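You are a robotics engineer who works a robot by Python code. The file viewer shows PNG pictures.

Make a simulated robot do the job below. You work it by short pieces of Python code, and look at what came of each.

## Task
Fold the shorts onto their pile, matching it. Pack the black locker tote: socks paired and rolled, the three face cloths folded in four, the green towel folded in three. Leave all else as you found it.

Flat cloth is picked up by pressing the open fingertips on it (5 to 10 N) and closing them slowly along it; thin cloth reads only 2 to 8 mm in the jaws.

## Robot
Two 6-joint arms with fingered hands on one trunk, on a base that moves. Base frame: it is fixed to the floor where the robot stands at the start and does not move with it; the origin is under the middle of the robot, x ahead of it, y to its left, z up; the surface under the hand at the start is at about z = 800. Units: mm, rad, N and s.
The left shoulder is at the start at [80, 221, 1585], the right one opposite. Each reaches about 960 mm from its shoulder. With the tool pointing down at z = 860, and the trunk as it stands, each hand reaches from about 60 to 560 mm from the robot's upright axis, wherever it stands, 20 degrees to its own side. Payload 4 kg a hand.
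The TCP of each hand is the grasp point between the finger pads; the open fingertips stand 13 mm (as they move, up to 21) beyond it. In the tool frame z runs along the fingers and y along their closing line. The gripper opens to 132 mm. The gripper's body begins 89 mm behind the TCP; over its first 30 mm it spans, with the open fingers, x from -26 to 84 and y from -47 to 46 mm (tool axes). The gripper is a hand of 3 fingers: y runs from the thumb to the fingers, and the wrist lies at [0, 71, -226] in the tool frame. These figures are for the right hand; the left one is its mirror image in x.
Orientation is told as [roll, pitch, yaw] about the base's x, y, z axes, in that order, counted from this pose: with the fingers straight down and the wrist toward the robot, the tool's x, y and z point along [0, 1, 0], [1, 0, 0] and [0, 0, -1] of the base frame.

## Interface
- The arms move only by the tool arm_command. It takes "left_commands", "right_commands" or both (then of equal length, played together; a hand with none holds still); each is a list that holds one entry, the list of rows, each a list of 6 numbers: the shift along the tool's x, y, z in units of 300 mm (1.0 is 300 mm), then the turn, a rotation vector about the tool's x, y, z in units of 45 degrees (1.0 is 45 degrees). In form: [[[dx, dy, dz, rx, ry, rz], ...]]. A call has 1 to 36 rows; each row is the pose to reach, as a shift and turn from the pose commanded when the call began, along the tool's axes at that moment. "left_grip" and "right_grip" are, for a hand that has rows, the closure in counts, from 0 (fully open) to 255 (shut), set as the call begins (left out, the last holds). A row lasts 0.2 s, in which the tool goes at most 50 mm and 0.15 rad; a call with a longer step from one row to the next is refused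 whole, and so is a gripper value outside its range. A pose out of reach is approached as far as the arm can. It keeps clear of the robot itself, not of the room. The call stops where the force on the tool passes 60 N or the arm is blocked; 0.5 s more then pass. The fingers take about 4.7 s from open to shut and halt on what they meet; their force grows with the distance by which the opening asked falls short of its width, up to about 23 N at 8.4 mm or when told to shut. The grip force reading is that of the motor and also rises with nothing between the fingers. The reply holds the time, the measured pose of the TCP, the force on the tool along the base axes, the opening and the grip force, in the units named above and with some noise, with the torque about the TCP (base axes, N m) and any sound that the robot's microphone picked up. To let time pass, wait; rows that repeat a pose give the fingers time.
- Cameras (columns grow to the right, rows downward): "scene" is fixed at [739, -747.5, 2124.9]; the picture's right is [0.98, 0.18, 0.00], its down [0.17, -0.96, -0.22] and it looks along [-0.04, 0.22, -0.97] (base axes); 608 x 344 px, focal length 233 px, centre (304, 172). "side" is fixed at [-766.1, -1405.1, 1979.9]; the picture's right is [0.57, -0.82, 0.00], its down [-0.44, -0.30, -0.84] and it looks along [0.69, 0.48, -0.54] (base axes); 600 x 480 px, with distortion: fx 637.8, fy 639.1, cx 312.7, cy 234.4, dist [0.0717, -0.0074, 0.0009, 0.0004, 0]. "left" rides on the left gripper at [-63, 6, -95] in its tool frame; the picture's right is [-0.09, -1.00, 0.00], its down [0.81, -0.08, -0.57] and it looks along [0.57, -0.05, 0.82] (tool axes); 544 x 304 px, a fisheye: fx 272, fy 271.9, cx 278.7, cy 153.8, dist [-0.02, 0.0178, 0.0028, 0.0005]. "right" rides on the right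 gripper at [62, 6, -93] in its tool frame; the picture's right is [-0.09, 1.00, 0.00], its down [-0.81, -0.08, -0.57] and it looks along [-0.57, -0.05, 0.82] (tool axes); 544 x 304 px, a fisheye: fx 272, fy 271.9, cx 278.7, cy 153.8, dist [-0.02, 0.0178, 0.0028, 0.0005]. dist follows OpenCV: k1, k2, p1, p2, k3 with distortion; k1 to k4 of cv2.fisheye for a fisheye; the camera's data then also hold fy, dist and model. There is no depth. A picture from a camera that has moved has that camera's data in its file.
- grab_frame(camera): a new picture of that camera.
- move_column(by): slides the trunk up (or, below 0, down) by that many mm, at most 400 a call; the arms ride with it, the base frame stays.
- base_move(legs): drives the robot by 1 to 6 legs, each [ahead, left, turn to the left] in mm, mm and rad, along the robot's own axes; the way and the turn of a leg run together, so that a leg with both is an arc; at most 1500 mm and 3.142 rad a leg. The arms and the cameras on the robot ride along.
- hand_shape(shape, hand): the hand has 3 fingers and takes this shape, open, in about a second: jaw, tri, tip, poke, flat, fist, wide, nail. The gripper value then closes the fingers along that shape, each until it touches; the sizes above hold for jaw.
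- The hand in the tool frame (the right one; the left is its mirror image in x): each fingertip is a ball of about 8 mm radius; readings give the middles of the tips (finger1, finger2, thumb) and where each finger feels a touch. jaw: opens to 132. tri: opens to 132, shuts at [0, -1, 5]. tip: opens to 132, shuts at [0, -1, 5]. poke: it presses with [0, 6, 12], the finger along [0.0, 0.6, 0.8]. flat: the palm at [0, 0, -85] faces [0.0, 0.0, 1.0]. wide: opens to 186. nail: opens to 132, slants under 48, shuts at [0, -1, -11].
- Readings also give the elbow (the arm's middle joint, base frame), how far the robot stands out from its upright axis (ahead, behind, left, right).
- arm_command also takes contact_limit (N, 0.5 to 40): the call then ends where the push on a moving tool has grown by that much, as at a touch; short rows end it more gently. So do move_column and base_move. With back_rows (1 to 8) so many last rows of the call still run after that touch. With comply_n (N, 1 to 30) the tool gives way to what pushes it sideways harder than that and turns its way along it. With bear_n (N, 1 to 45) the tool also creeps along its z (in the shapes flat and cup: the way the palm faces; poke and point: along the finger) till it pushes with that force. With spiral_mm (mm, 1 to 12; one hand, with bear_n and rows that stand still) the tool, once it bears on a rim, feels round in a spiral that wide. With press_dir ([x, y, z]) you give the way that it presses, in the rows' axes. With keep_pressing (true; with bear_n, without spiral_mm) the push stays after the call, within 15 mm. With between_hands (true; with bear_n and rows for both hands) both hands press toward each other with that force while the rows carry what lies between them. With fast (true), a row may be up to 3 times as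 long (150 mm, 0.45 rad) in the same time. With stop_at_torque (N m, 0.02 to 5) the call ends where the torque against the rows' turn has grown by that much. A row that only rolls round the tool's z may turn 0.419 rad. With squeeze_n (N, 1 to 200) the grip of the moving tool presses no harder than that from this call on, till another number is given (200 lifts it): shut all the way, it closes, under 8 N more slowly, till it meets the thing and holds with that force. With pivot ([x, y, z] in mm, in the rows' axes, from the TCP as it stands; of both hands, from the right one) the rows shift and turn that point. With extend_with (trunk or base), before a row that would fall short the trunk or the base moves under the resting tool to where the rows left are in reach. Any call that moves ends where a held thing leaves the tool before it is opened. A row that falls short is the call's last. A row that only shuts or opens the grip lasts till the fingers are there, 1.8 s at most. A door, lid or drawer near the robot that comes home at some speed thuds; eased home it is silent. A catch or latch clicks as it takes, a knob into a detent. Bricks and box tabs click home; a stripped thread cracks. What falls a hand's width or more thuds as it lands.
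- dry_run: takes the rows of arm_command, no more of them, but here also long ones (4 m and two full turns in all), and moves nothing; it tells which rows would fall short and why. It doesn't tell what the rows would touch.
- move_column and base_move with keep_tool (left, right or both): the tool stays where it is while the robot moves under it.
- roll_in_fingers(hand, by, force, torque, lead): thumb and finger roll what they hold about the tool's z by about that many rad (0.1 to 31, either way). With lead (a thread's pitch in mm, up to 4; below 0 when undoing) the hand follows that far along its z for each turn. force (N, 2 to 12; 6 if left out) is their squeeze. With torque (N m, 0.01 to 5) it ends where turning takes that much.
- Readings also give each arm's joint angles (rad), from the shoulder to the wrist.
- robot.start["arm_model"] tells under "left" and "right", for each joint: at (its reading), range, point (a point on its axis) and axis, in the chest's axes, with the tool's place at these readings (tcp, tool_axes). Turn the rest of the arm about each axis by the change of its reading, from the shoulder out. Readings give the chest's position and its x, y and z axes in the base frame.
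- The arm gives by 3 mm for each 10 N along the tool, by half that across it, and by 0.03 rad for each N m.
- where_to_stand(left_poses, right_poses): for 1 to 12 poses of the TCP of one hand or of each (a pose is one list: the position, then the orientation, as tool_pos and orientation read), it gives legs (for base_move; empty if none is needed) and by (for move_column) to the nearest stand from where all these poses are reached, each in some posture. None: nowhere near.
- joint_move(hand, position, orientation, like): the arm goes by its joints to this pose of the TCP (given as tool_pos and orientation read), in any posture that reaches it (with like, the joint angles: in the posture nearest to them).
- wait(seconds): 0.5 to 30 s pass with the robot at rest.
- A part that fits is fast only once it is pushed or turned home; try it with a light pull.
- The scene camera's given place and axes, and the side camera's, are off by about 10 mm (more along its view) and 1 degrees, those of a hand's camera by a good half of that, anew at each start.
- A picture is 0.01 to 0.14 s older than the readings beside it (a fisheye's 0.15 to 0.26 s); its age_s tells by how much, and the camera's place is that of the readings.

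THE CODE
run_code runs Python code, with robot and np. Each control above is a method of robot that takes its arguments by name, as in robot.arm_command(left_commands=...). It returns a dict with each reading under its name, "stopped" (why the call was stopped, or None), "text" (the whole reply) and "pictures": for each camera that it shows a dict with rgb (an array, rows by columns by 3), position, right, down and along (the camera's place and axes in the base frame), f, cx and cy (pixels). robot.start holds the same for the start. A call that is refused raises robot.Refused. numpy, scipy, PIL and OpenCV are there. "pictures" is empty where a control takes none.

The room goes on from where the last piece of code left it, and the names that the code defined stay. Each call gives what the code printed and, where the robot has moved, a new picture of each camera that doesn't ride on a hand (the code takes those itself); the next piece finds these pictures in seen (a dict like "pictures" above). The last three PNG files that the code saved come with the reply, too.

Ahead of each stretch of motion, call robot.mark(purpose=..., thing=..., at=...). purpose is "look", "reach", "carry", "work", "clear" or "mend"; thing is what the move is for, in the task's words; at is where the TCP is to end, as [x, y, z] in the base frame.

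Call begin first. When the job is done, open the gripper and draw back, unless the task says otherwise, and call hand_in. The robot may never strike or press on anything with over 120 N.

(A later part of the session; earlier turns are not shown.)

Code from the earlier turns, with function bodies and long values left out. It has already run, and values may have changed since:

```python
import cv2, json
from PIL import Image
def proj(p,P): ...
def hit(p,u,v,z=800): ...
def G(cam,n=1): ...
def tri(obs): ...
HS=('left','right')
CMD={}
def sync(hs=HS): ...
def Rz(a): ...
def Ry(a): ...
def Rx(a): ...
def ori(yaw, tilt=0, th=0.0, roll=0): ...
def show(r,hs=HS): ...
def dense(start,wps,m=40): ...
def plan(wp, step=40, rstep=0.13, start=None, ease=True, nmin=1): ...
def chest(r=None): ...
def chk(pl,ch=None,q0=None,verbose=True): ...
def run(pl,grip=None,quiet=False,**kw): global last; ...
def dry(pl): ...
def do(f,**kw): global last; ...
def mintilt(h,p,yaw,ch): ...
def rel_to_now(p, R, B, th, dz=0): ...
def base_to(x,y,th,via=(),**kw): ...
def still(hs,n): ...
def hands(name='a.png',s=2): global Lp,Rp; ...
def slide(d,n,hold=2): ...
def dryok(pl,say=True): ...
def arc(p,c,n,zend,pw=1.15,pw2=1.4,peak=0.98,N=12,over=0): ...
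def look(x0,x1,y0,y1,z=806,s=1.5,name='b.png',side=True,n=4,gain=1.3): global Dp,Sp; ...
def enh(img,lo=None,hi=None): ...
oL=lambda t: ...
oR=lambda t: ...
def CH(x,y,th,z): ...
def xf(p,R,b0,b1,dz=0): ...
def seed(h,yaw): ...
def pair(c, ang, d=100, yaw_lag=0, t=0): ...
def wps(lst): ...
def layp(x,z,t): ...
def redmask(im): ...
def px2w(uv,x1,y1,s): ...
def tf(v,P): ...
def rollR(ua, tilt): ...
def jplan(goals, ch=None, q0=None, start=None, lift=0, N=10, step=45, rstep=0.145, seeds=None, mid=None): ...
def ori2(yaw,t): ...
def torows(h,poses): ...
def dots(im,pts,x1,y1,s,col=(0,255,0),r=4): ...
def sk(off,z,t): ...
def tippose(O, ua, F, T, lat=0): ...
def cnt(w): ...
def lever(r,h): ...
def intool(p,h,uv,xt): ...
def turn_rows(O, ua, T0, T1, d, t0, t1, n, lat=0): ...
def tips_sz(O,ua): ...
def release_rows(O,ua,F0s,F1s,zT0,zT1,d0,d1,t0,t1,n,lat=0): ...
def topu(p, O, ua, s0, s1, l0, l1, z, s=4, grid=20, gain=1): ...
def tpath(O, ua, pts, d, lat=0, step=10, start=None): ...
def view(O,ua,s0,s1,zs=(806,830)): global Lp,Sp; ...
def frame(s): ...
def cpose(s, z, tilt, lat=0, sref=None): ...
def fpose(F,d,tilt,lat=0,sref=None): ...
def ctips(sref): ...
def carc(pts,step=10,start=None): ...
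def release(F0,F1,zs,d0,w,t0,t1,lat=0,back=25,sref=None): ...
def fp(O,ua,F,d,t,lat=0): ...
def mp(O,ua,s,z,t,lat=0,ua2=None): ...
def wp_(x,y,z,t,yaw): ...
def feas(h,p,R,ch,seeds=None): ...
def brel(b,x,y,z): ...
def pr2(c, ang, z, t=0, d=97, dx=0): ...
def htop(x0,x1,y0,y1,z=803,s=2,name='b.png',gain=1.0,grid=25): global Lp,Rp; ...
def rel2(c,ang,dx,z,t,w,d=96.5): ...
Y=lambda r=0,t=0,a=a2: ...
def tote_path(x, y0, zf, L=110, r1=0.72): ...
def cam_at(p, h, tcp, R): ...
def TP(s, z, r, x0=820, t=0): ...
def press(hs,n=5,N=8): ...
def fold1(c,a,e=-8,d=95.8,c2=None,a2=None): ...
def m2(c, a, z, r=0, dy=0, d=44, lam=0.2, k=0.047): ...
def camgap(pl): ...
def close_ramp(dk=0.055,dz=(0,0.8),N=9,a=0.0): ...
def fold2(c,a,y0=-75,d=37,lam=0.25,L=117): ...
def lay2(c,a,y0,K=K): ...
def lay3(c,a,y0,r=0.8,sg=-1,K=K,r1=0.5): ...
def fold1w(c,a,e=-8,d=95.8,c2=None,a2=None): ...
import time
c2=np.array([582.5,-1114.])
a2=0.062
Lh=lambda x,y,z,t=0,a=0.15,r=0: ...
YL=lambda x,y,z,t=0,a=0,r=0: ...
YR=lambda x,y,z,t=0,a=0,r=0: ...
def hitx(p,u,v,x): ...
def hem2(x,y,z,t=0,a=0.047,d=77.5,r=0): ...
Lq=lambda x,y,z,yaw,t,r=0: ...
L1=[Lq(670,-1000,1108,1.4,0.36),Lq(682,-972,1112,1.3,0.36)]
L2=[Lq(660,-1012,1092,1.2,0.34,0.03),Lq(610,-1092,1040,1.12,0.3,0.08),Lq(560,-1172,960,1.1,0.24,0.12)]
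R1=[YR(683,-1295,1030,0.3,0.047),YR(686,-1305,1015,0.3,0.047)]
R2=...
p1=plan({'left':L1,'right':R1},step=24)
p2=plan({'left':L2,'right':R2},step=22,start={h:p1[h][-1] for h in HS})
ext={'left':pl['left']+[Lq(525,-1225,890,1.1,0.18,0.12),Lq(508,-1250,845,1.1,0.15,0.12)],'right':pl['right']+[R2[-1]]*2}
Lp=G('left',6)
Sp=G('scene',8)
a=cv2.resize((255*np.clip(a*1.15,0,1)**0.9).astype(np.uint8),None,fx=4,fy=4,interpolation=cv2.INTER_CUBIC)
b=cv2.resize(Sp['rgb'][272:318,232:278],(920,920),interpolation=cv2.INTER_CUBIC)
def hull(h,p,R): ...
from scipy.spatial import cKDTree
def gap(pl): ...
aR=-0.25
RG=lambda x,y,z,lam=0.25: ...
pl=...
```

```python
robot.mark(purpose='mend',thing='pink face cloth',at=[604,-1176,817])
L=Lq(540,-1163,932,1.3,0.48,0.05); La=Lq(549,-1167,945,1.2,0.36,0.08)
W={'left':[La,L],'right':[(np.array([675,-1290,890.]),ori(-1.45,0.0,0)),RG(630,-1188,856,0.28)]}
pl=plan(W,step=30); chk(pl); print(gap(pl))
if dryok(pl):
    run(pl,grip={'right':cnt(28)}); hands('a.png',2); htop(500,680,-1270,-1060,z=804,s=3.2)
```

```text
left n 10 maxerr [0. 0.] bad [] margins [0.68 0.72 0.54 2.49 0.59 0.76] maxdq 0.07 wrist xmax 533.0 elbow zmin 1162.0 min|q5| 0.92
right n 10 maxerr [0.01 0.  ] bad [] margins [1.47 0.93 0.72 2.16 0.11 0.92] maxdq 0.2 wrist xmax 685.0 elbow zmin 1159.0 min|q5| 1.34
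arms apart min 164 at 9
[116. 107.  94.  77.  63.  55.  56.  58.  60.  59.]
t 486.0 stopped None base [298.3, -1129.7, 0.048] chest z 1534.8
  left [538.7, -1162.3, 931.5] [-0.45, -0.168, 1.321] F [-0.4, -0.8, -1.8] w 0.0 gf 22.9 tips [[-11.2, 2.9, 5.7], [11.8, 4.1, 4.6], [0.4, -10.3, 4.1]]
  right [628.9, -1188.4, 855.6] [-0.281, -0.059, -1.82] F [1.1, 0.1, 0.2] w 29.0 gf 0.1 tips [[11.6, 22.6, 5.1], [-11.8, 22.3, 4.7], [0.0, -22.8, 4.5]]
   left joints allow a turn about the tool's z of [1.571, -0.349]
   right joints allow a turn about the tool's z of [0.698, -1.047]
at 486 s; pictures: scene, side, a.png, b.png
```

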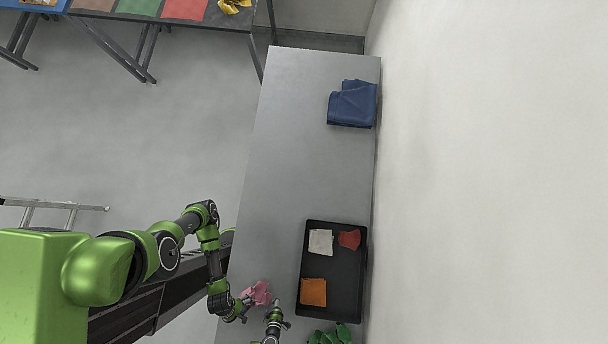

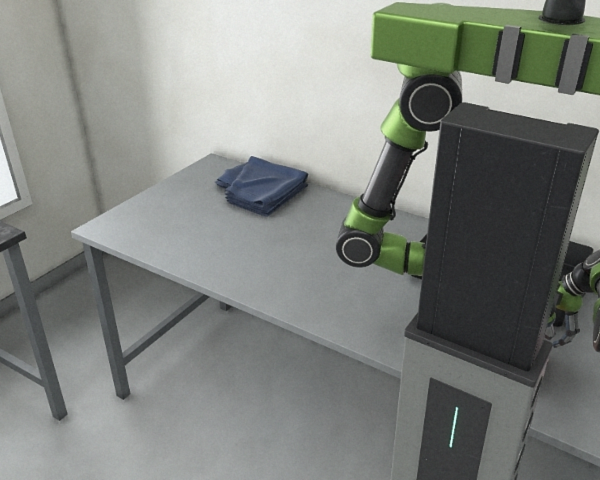

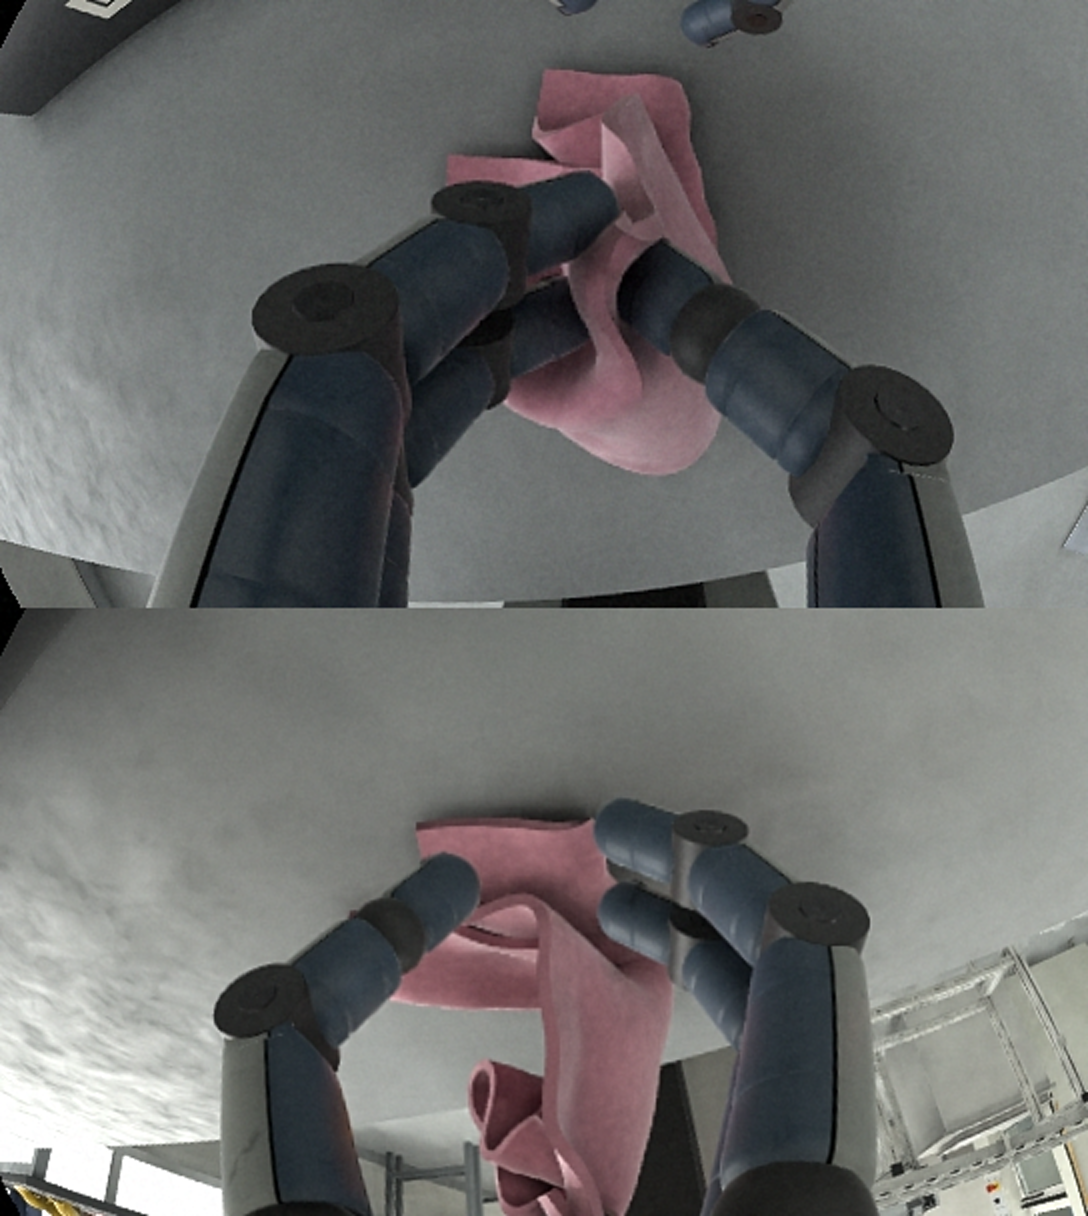

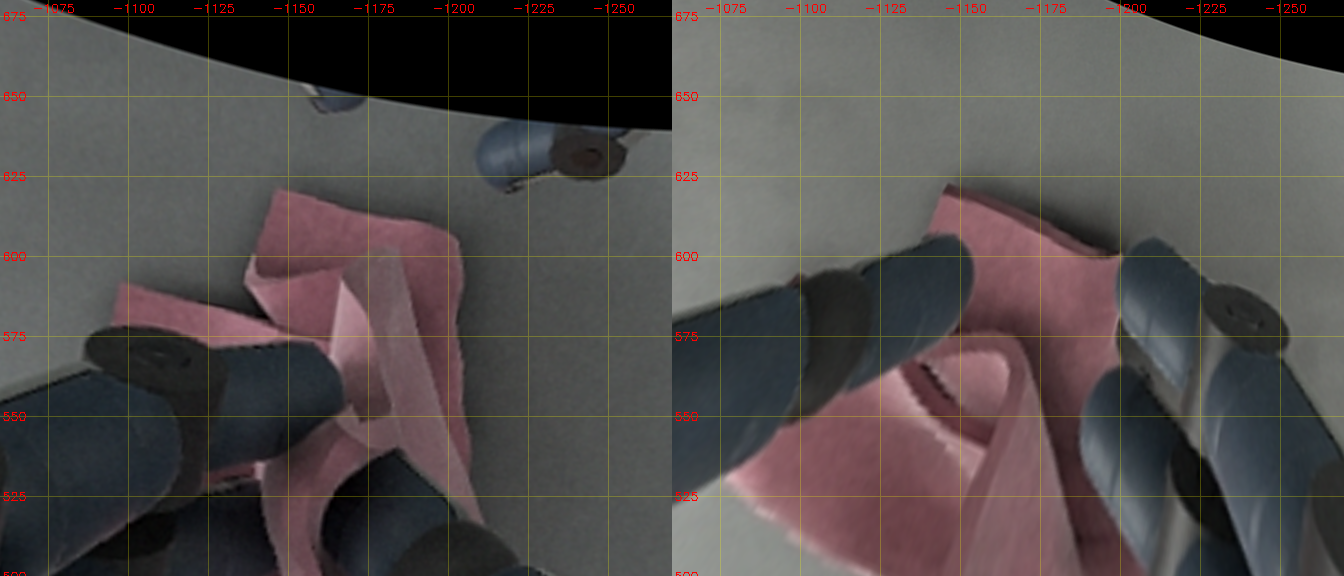

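```python
aR=-0.31; R_=ori(-np.pi/2,-0.35,aR,-0.095)
tl=np.array([[12,20,5],[-12,20,5],[0,-20.5,4]],float)
tw=tl@R_.T; th=np.array([602.5,-1149,812.0]); p_=th-tw[2]; print(p_.round(1),(tw+p_).round(1))
pl=plan({'right':[(p_+[14,-4,22],R_),(p_+[1.5,-0.5,4],R_)]},step=14); pl['left']=[CMD['left']]*len(pl['right']); chk(pl); print(gap(pl))
if dryok({'right':pl['right']}) and gap(pl).min()>10:
    run({'right':pl['right']},grip={'right':cnt(24)},quiet=True); press(['right'],n=5,N=7); hands('a.png',2)
```

```text
[  597.7 -1168.5   817.7] [[  600.5 -1191.2   810.8]
 [  579.2 -1183.6   819. ]
 [  602.5 -1149.    812. ]]
right n 5 maxerr [0. 0.] bad [] margins [1.55 0.98 0.97 2.16 0.68 0.81] maxdq 0.05 wrist xmax 674.0 elbow zmin 1159.0 min|q5| 1.23
left n 5 maxerr [0. 0.] bad [] margins [0.68 0.72 0.56 2.78 1.08 0.76] maxdq 0.0 wrist xmax 453.0 elbow zmin 1178.0 min|q5| 0.92
arms apart min 141 at 4
[56. 52. 46. 41. 40.]
right at [597.6, -1169.6, 818.6] dF [ 0.2 -0.8  3.9] lever tool x,y 13 -21
at 489 s; pictures: scene, side, a.png
```

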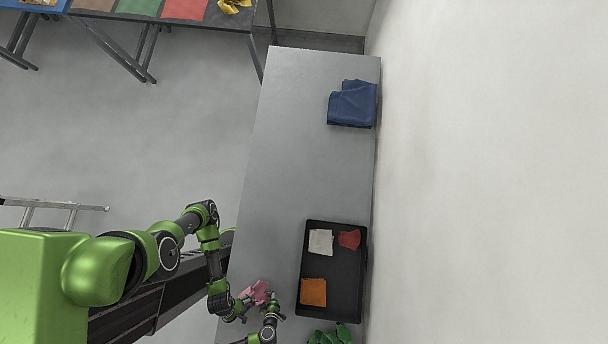

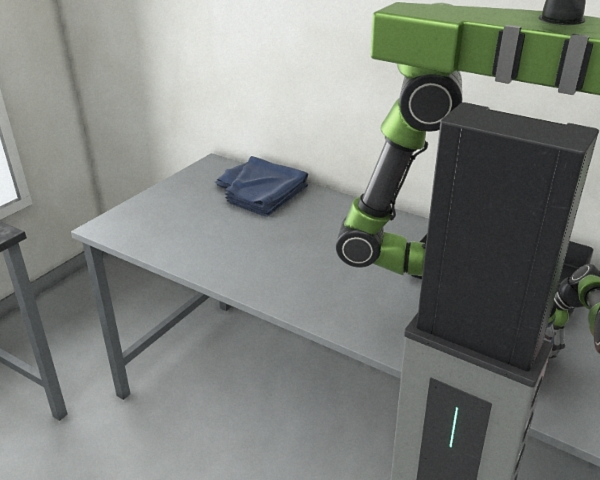

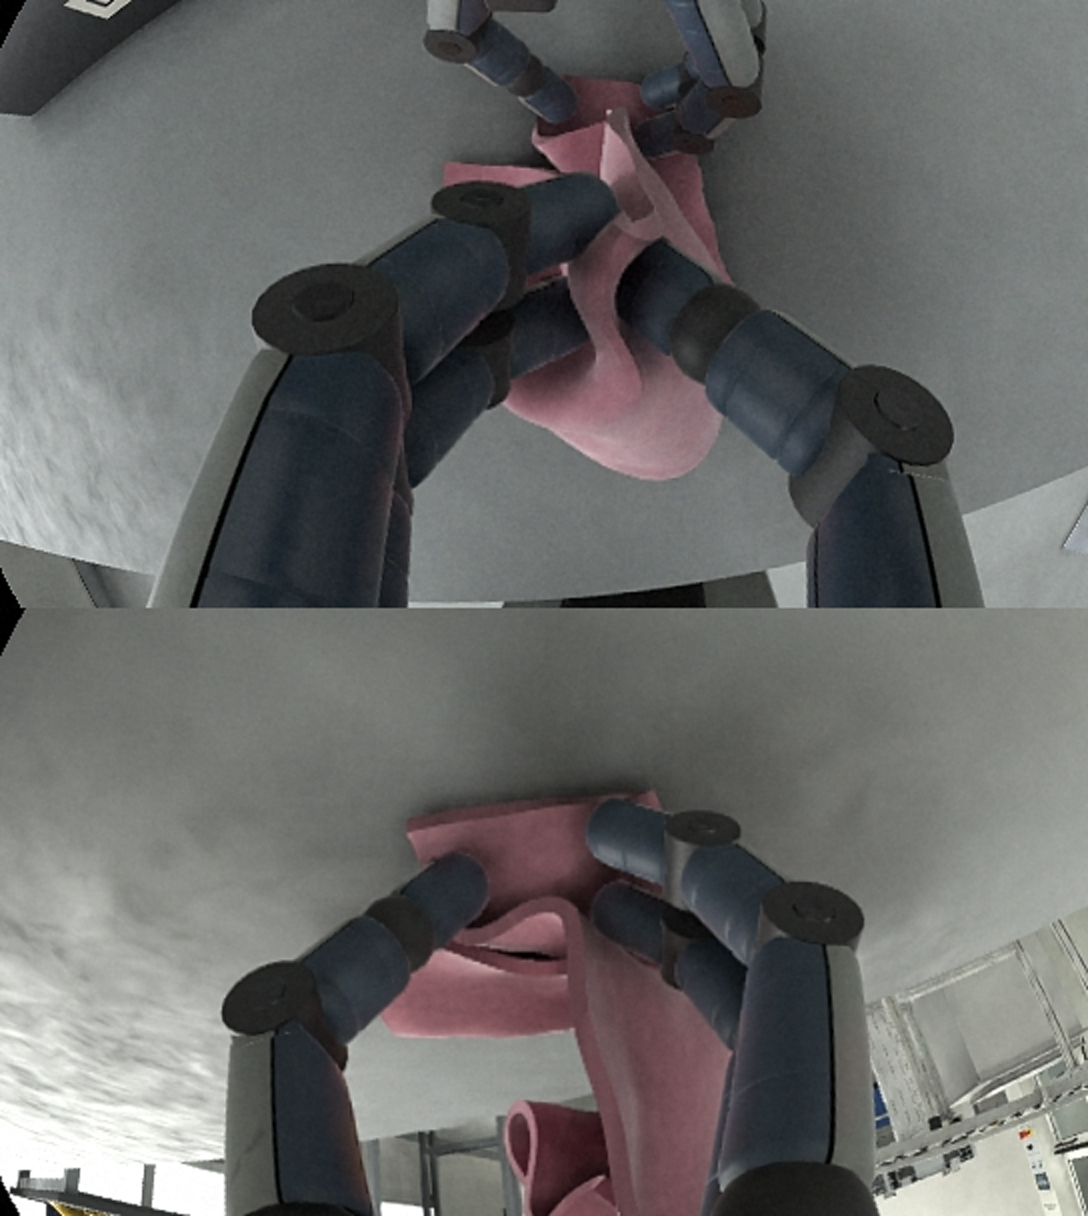

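```python
run(still(['right'],2),bear_n=8,quiet=True)
p,R=CMD['right']
pl={'right':[(p-[0,0,0.8*min(1,(i+1)/2)],Rz(aR)@Rx(-0.05*f)@Rz(-aR)@R) for i,f in enumerate([0,0.1,0.35,0.7,1,1])]}
run(pl,grip={'right':255},bear_n=8); hands('a.png',2)
```

```text
t 492.3 stopped None base [298.3, -1129.7, 0.048] chest z 1534.9
  right [596.3, -1169.8, 816.4] [-0.347, -0.145, -1.885] F [1.3, 0.5, 8.0] w 0.0 gf 23.0 tips [[11.3, 8.6, 1.3], [-12.3, 2.6, 3.8], [0.3, 3.1, 0.4]]
   right joints allow a turn about the tool's z of [0.524, -1.396]
at 492 s; pictures: scene, side, a.png
```

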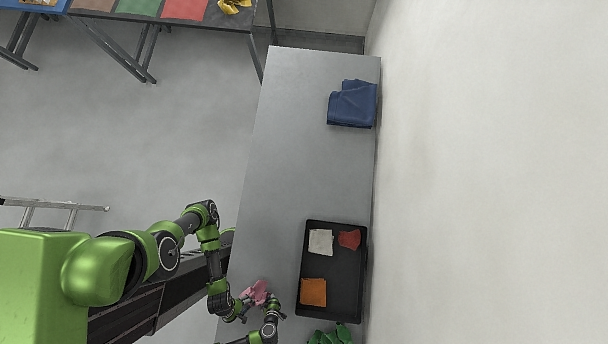

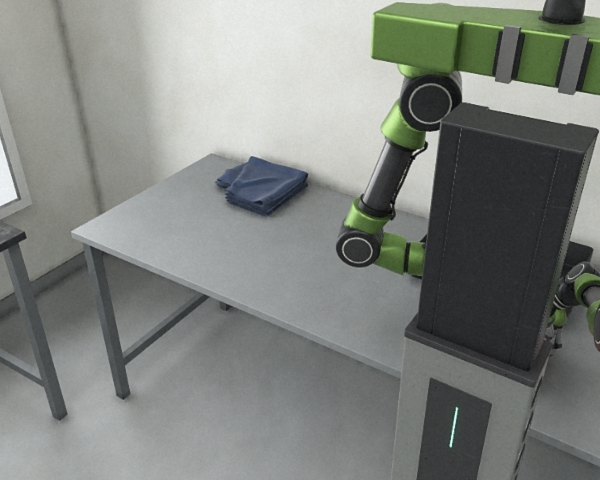

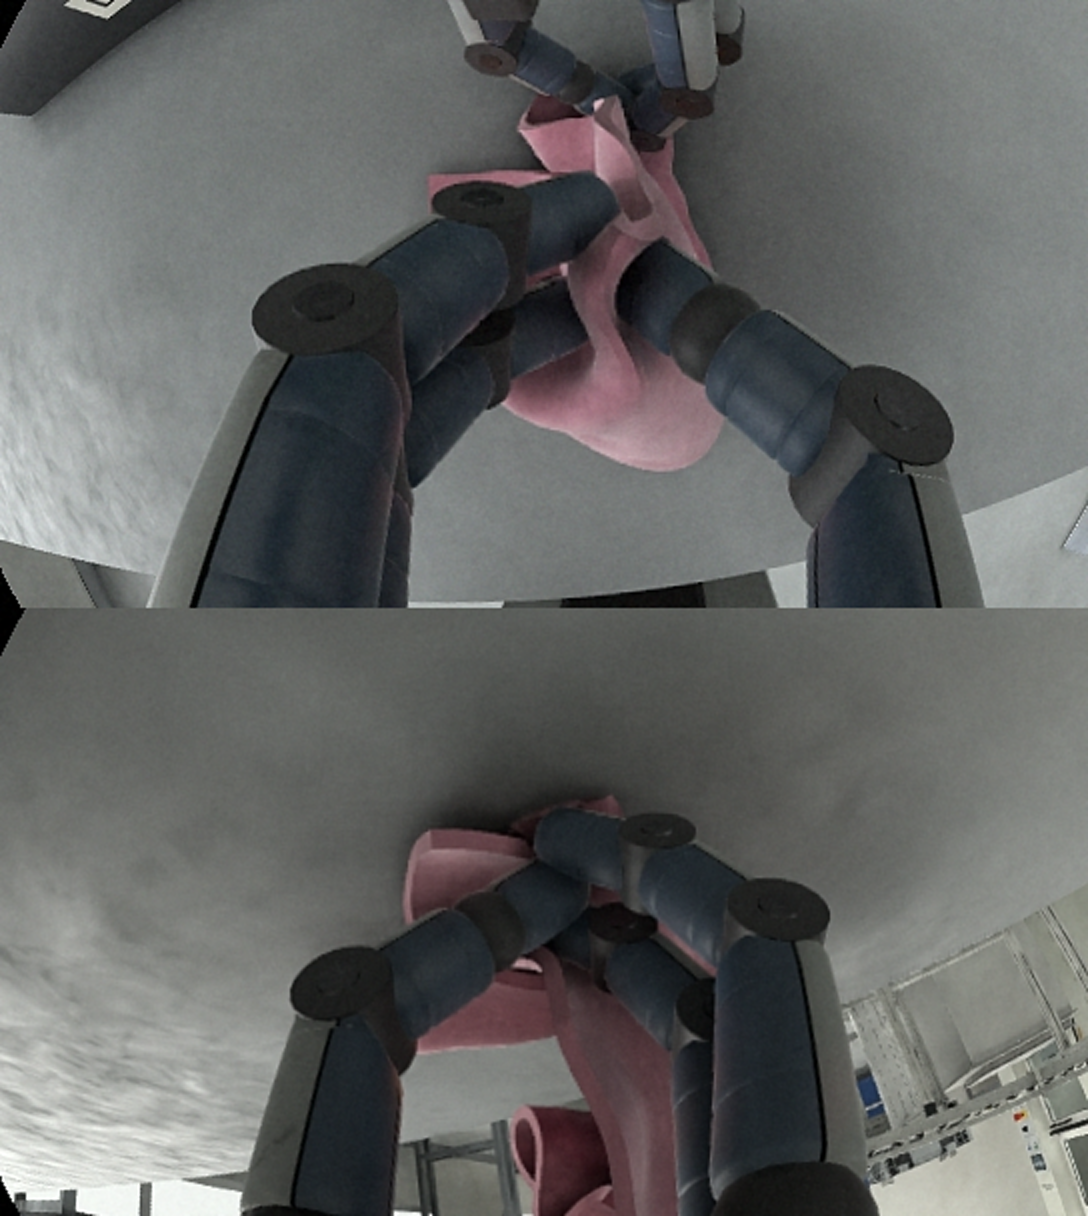

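```python
ch=chest()
for yl,tl in ((0.9,0.5),(0.6,0.6),(0.4,0.7),(0.3,0.8),(0.6,0.75)):
    print('L',yl,tl,feas('left',*Lq(575,-1140,1062,yl,tl),ch)[0])
for a_ in (-0.3,0,0.3,0.6):
    print('R',a_,[feas('right',np.array([620,-1150,890.]),ori(-np.pi/2,-lam,a_),ch)[0] for lam in (0.3,0.5,0.7,0.9)])
```

```text
L 0.9 0.5 (0.0, -0.2, 2)
L 0.6 0.6 (0.0, -0.22, 2)
L 0.4 0.7 (0.0, -0.23, 2)
L 0.3 0.8 (0.0, -0.25, 2)
L 0.6 0.75 (0.0, -0.22, 2)
R -0.3 [(0.0, -0.7, 4), (0.0, -0.55, 4), (0.0, -0.44, 4), (0.0, -0.36, 4)]
R 0 [(0.0, -0.5, 4), (0.0, -0.38, 4), (0.0, -0.28, 4), (0.0, -0.23, 4)]
R 0.3 [(0.0, -0.33, 4), (0.0, -0.22, 4), (0.0, -0.15, 4), (0.0, -0.12, 4)]
R 0.6 [(0.0, -0.17, 4), (0.0, -0.08, 4), (0.0, -0.03, 4), (0.0, -0.04, 4)]
at 492 s; pictures: none, as the robot has not moved
```

```python
robot.mark(purpose='mend',thing='pink face cloth',at=[690,-1155,885])
RA=lambda x,y,z,lam,a=0,r=0:(np.array([x,y,z],float),ori(-np.pi/2,-lam,a,r))
W={'left':[Lq(539,-1162,936,1.28,0.48,0.05),Lq(552,-1155,995,0.95,0.52,0.02),Lq(570,-1145,1062,0.6,0.62)],'right':[RA(612,-1172,840,0.38,-0.28,-0.1),RA(660,-1165,868,0.46,-0.1),RA(692,-1158,888,0.55,0.05)]}
pl=plan(W,step=22); chk(pl); print(gap(pl))
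if dryok(pl):
    run(pl,grip={'right':cnt(50)}); time.sleep(1.0); hands('a.png',2); look(440,760,-1300,-1000,z=880,s=2.5,side=False)
```

```text
left n 9 maxerr [0.01 0.  ] bad [] margins [0.68 0.72 0.22 2.65 0.32 0.77] maxdq 0.15 wrist xmax 486.0 elbow zmin 1169.0 min|q5| 0.93
right n 9 maxerr [0. 0.] bad [] margins [1.55 0.99 1.05 2.05 0.31 0.8 ] maxdq 0.09 wrist xmax 813.0 elbow zmin 1159.0 min|q5| 1.26
arms apart min 141 at 0
[ 42.  53.  72.  85.  96. 108. 119. 130. 135.]
t 494.6 stopped None base [298.3, -1129.7, 0.048] chest z 1534.8
  left [569.1, -1144.4, 1061.8] [-0.382, -0.496, 0.7] F [-0.7, -0.9, -3.2] w 0.0 gf 22.8 tips [[-11.2, 2.9, 5.7], [12.7, 4.4, 5.8], [0.4, -10.3, 4.1]]
  right [692.4, -1157.6, 888.2] [-0.55, 0.002, -1.52] F [1.4, 0.5, 1.2] w 50.2 gf 0.1 tips [[12.8, 33.4, 4.9], [-12.8, 33.1, 5.2], [0.6, -33.9, 4.1]]
   left joints allow a turn about the tool's z of [0.349, -1.222]
   right joints allow a turn about the tool's z of [0.873, -0.524]
at 497 s; pictures: scene, side, a.png, b.png
```

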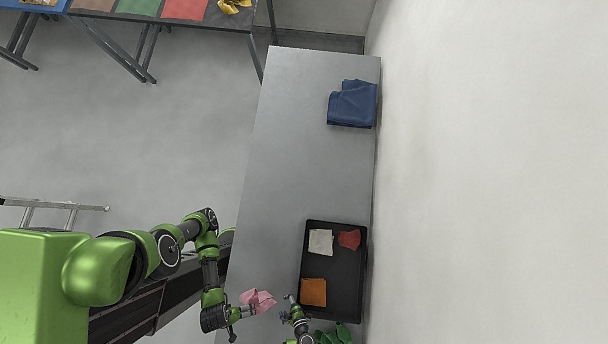

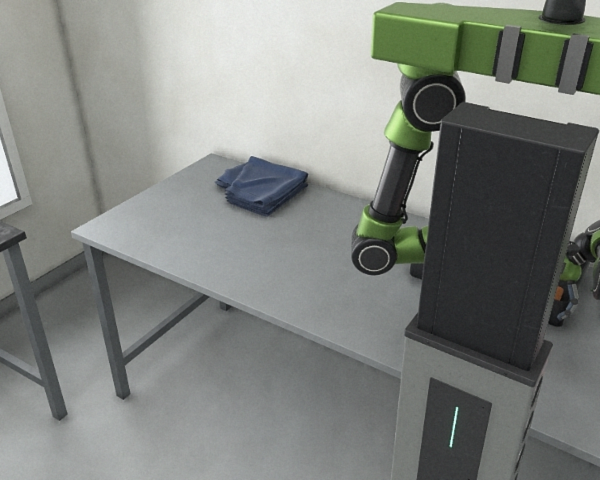

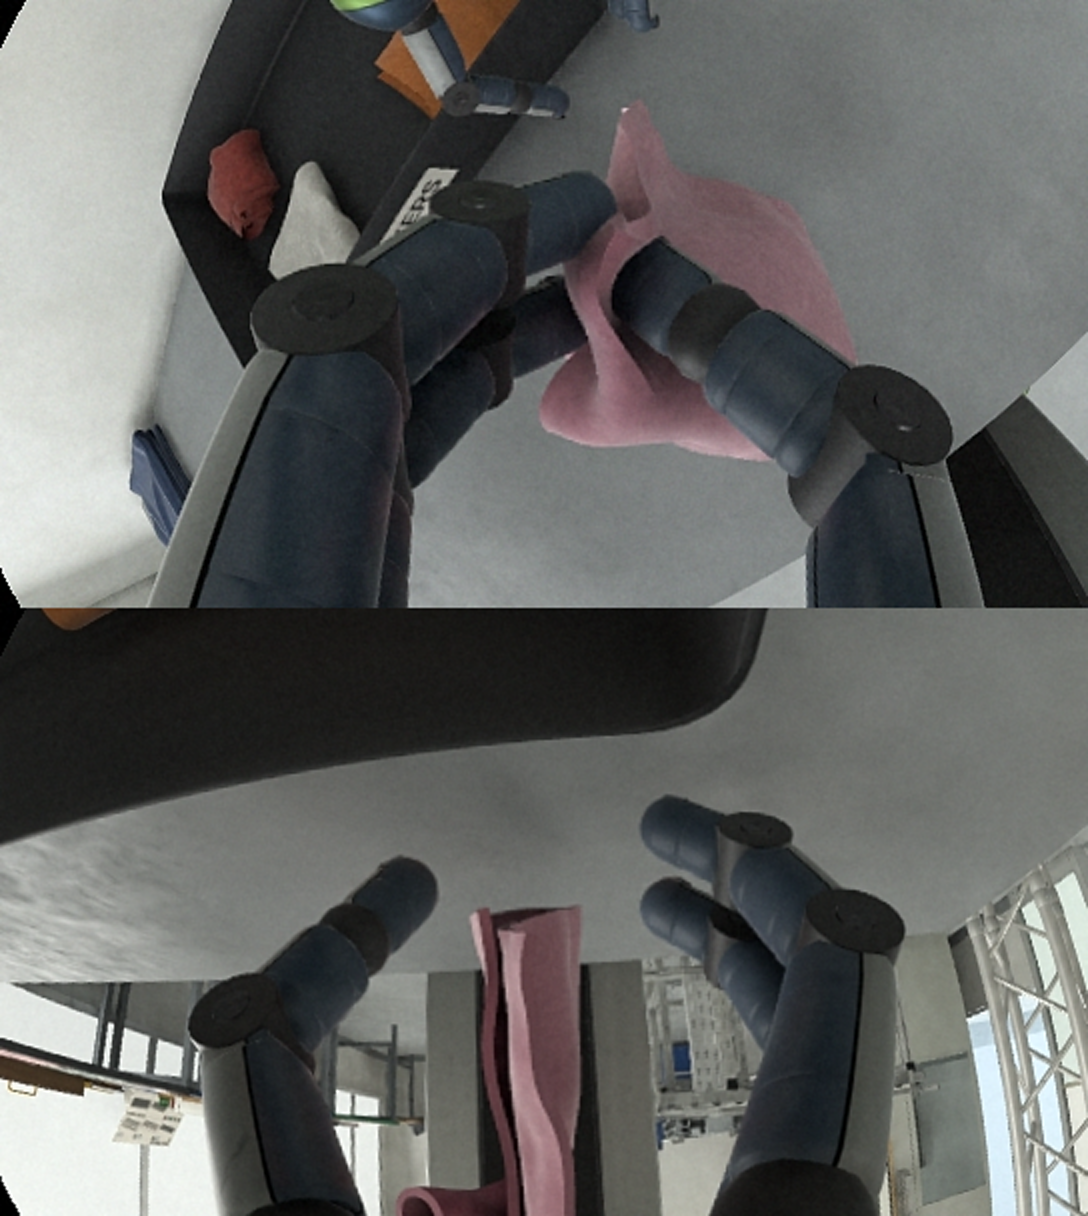

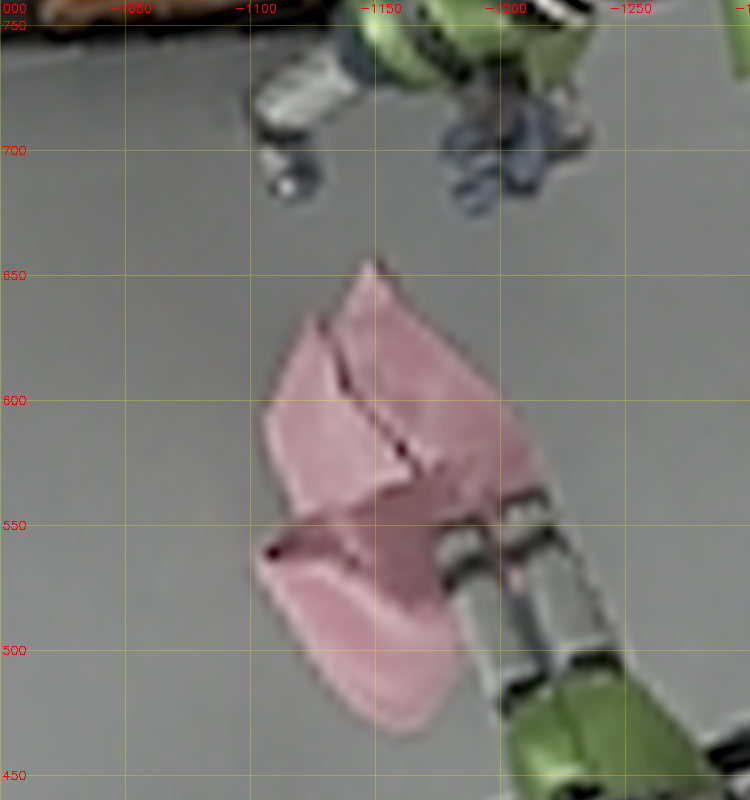

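```python
Lp=G('left',5);Rp=G('right',5);Sp=G('scene',8)
a=cv2.resize(Rp['rgb'][135:304,195:315],None,fx=5,fy=5,interpolation=cv2.INTER_CUBIC)
b=cv2.resize(Lp['rgb'][25:194,285:445],None,fx=5,fy=5,interpolation=cv2.INTER_CUBIC)
Image.fromarray(np.hstack([a,b])).save('a.png')
s1=proj(Sp,np.array([656,-1149,880.])); s2=proj(Sp,np.array([634,-1127,880.]))
TRp=tri([(Rp,(255,162)),(Lp,(317,52))]); print('TR',TRp.round(), tri([(Rp,(255,162)),(Sp,tuple(s1))]).round())
print('LR',tri([(Rp,(240,152)),(Sp,tuple(s2))]).round(),'tube',tri([(Rp,(289,149)),(Lp,(395,102))]).round())
```

```text
TR [  654. -1151.   882.] [  656. -1148.   884.]
LR [  632. -1133.   865.] tube [  562. -1174.   833.]
at 498 s; pictures: a.png
```

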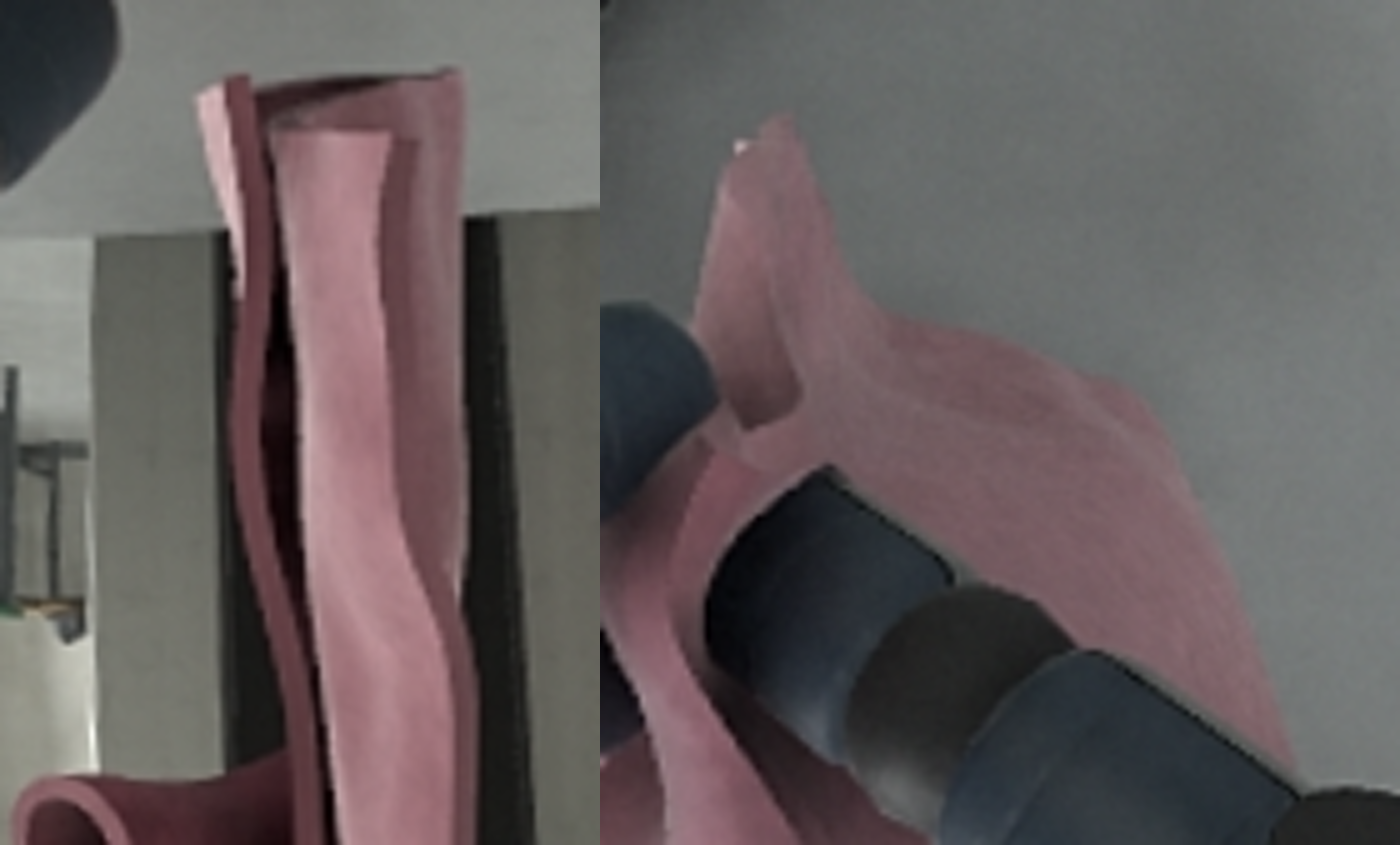

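```python
robot.mark(purpose='mend',thing='pink face cloth',at=[637,-1153,899])
pl=plan({'right':[RA(662,-1154,900,0.58,0.05),RA(637,-1153,899.5,0.6,0.05)]},step=16); chk(pl); print(gap({'left':[CMD['left']]*len(pl['right']),'right':pl['right']}))
if dryok(pl):
    run(pl,grip={'right':cnt(34)},quiet=True); run(still(['right'],2),grip={'right':255}); hands('a.png',2)
```

```text
right n 5 maxerr [0.02 0.  ] bad [] margins [1.6  1.24 1.17 2.02 0.27 0.92] maxdq 0.06 wrist xmax 808.0 elbow zmin 1165.0 min|q5| 1.71
[129. 116. 104.  93.  88.]
t 502.3 stopped None base [298.3, -1129.7, 0.048] chest z 1534.8
  right [637.5, -1152.8, 899.7] [-0.599, -0.005, -1.522] F [1.9, 0.8, 2.3] w 0.0 gf 22.3 tips [[12.0, 6.8, 6.1], [-12.8, 4.9, 5.8], [0.2, -9.8, 4.9]]
   left_mean force [-0.91, -0.83, -3.06]
   right_mean force [1.78, 0.82, 2.16]
   right joints allow a turn about the tool's z of [0.873, -0.524]
at 502 s; pictures: scene, side, a.png
```

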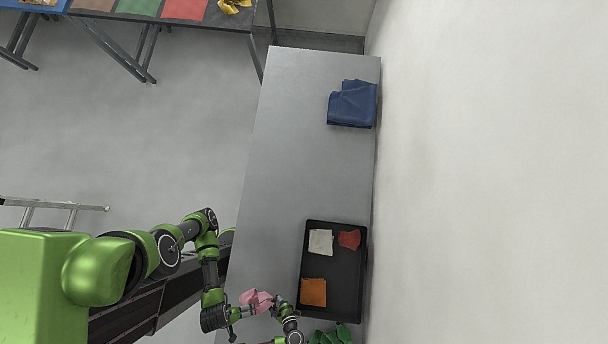

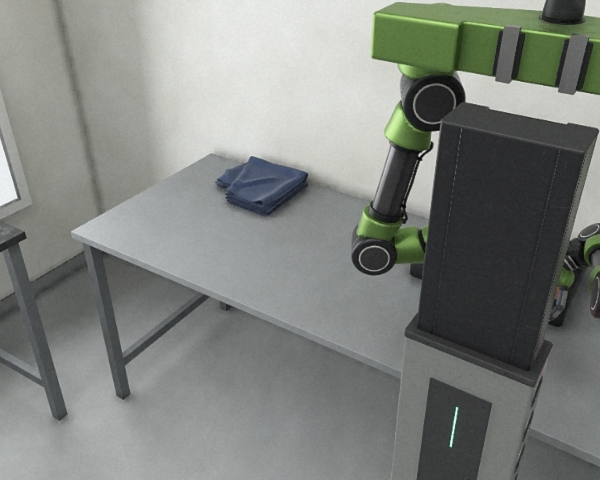

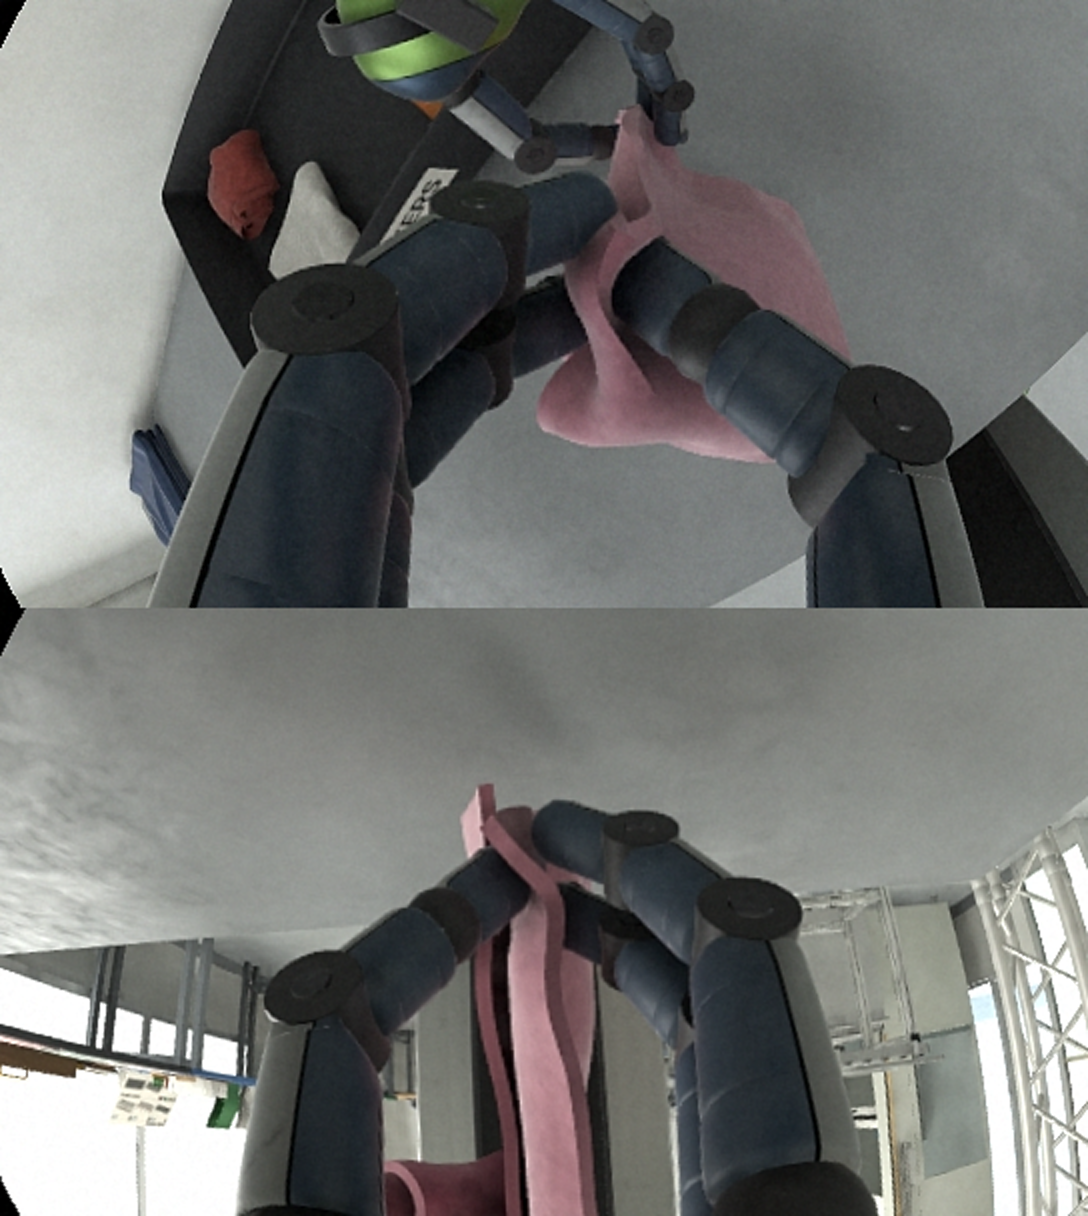

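```python
robot.mark(purpose='mend',thing='pink face cloth',at=[695,-1160,1115])
p1=plan({'left':[Lq(562,-1138,1050,0.7,0.6)],'right':[RA(685,-1168,965,0.48,0.05)]},step=15,nmin=7)
p2=plan({'left':[Lq(545,-1085,1010,1.05,0.52),Lq(535,-1050,950,1.4,0.45)],'right':[RA(700,-1170,1040,0.15,0.05),RA(695,-1160,1115,-0.35,0.05)]},step=26,start={h:p1[h][-1] for h in HS})
pl={h:p1[h]+p2[h] for h in HS}; chk(pl); print(gap(pl))
if dryok(pl) and gap(pl).min()>15:
    run(pl,grip={'left':cnt(50)}); time.sleep(1.5); hands('a.png',2); look(480,800,-1330,-1000,z=880,s=2.5,side=False)
```

```text
left n 15 maxerr [0.02 0.  ] bad [] margins [0.81 0.42 0.2  2.41 0.33 1.24] maxdq 0.12 wrist xmax 486.0 elbow zmin 1169.0 min|q5| 0.85
right n 15 maxerr [0.01 0.  ] bad [] margins [1.48 0.95 0.18 2.02 0.15 0.87] maxdq 0.14 wrist xmax 793.0 elbow zmin 1158.0 min|q5| 1.59
arms apart min 153 at 0
[ 88.  89.  90.  93.  95.  96.  96.  92.  94. 110. 100.  97. 104. 113. 116.]
t 506.1 stopped None base [298.3, -1129.7, 0.048] chest z 1534.8
  left [533.5, -1048.6, 949.4] [-0.447, -0.075, 1.415] F [-0.5, -0.5, -1.1] w 50.5 gf 0.0 tips [[-11.7, 32.7, 5.2], [12.4, 32.8, 4.8], [0.6, -34.0, 4.1]]
  right [695.5, -1158.8, 1115.7] [0.349, -0.005, -1.524] F [0.4, -0.9, -1.2] w 0.0 gf 23.1 tips [[12.0, 6.8, 6.1], [-12.8, 4.9, 5.8], [-0.2, -8.5, 5.2]]
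   left joints allow a turn about the tool's z of [1.745, -0.349]
   right joints allow a turn about the tool's z of [0.873, -0.524]
at 509 s; pictures: scene, side, a.png, b.png
```

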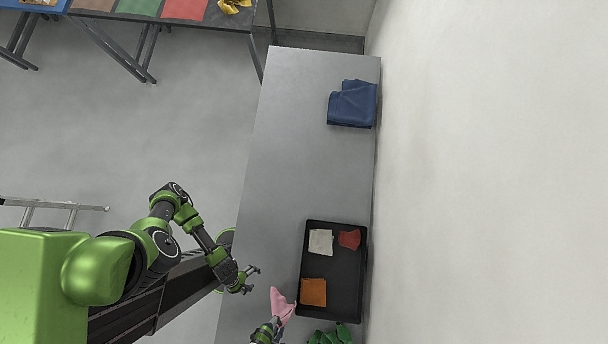

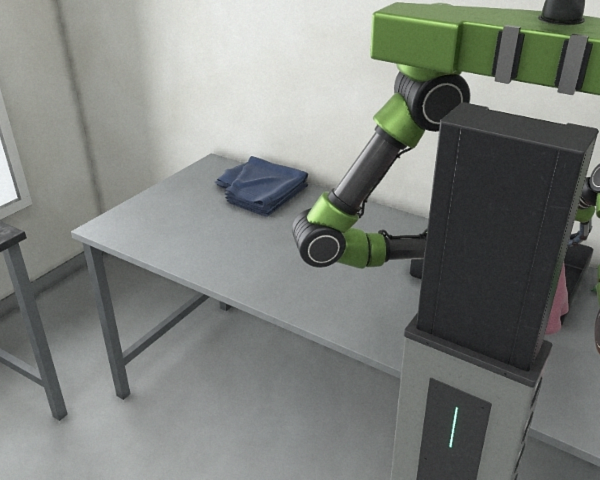

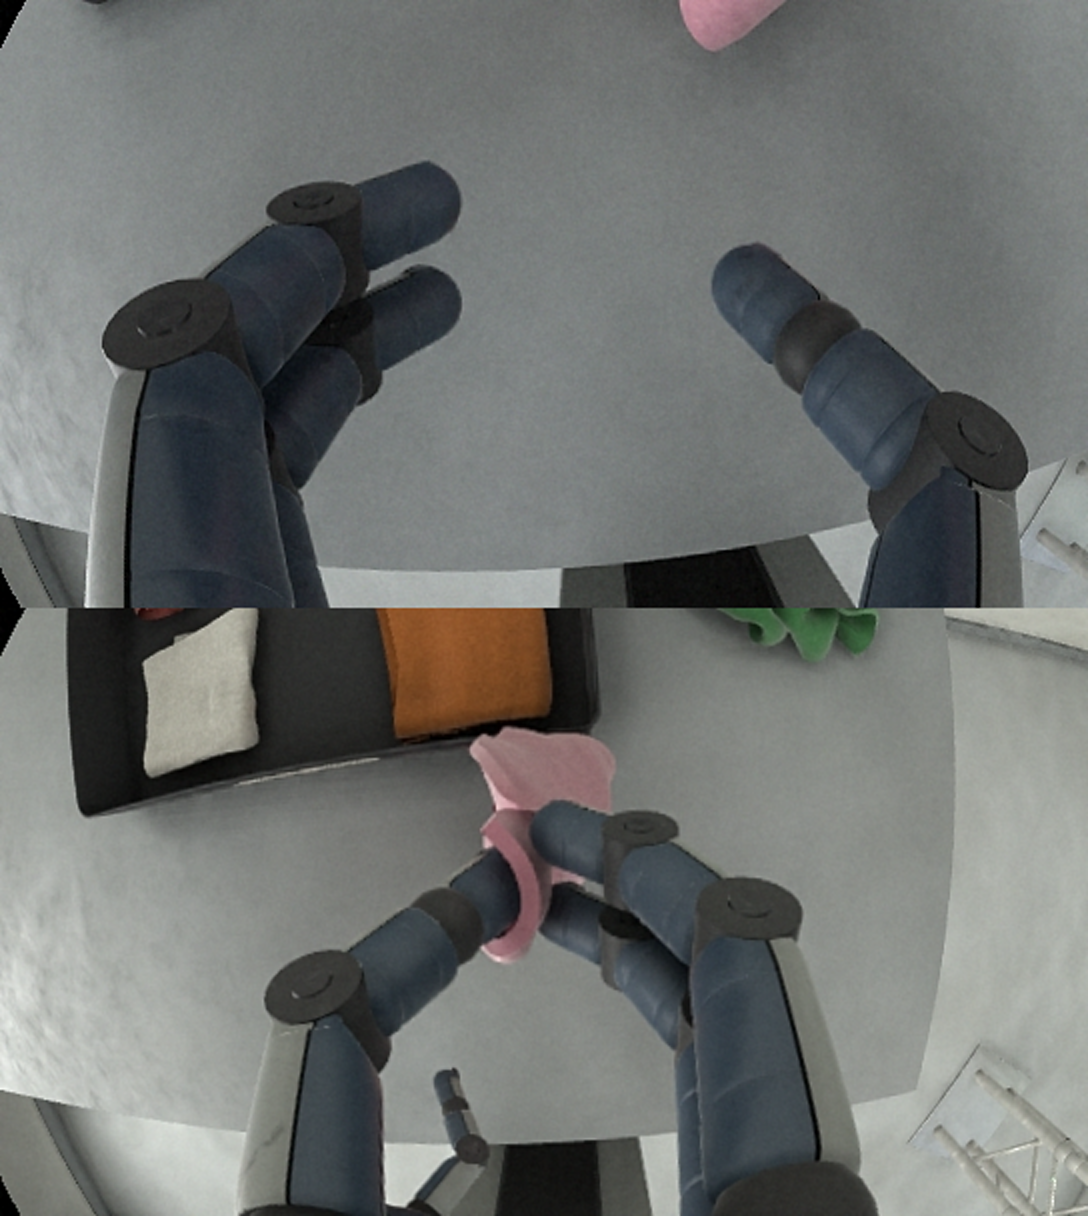

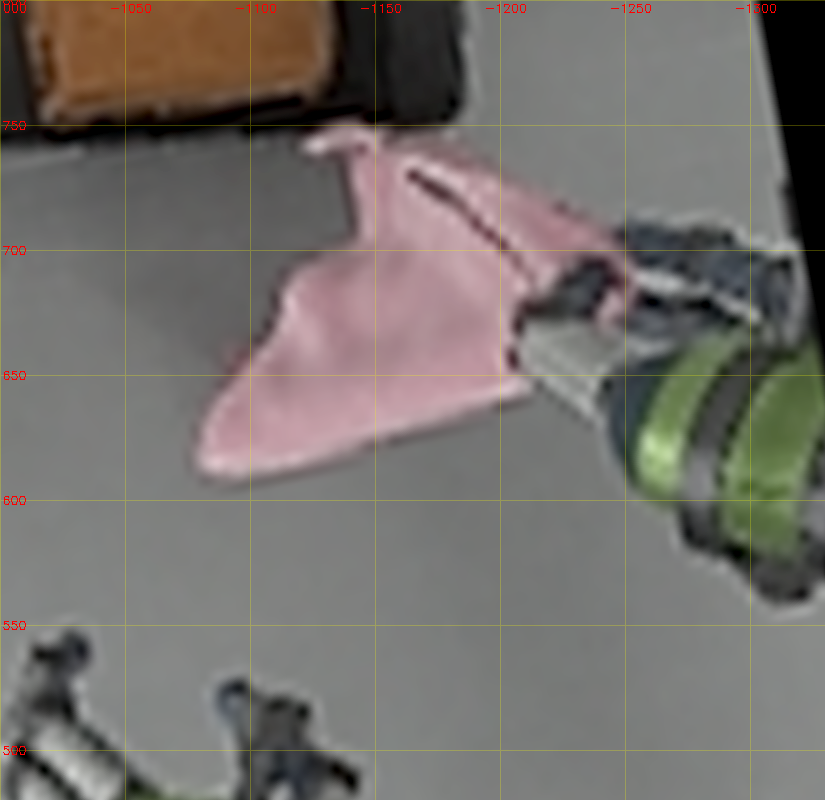

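```python
Rp=G('right',5);Sp=G('scene',8);Dp=G('side',6)
a=cv2.resize(Rp['rgb'][45:190,215:330],None,fx=6,fy=6,interpolation=cv2.INTER_CUBIC)
b=cv2.resize(Sp['rgb'][280:328,262:305],(780,870),interpolation=cv2.INTER_CUBIC)
c=cv2.resize(Dp['rgb'][225:345,540:600],(435,870),interpolation=cv2.INTER_CUBIC)
Image.fromarray(np.hstack([a,b,c])).save('a.png')
s1=proj(Sp,np.array([742,-1124,880.])); print(tri([(Rp,(236,70)),(Sp,tuple(s1))]).round())
```

```text
[  741. -1111.   924.]
at 513 s; pictures: a.png
```

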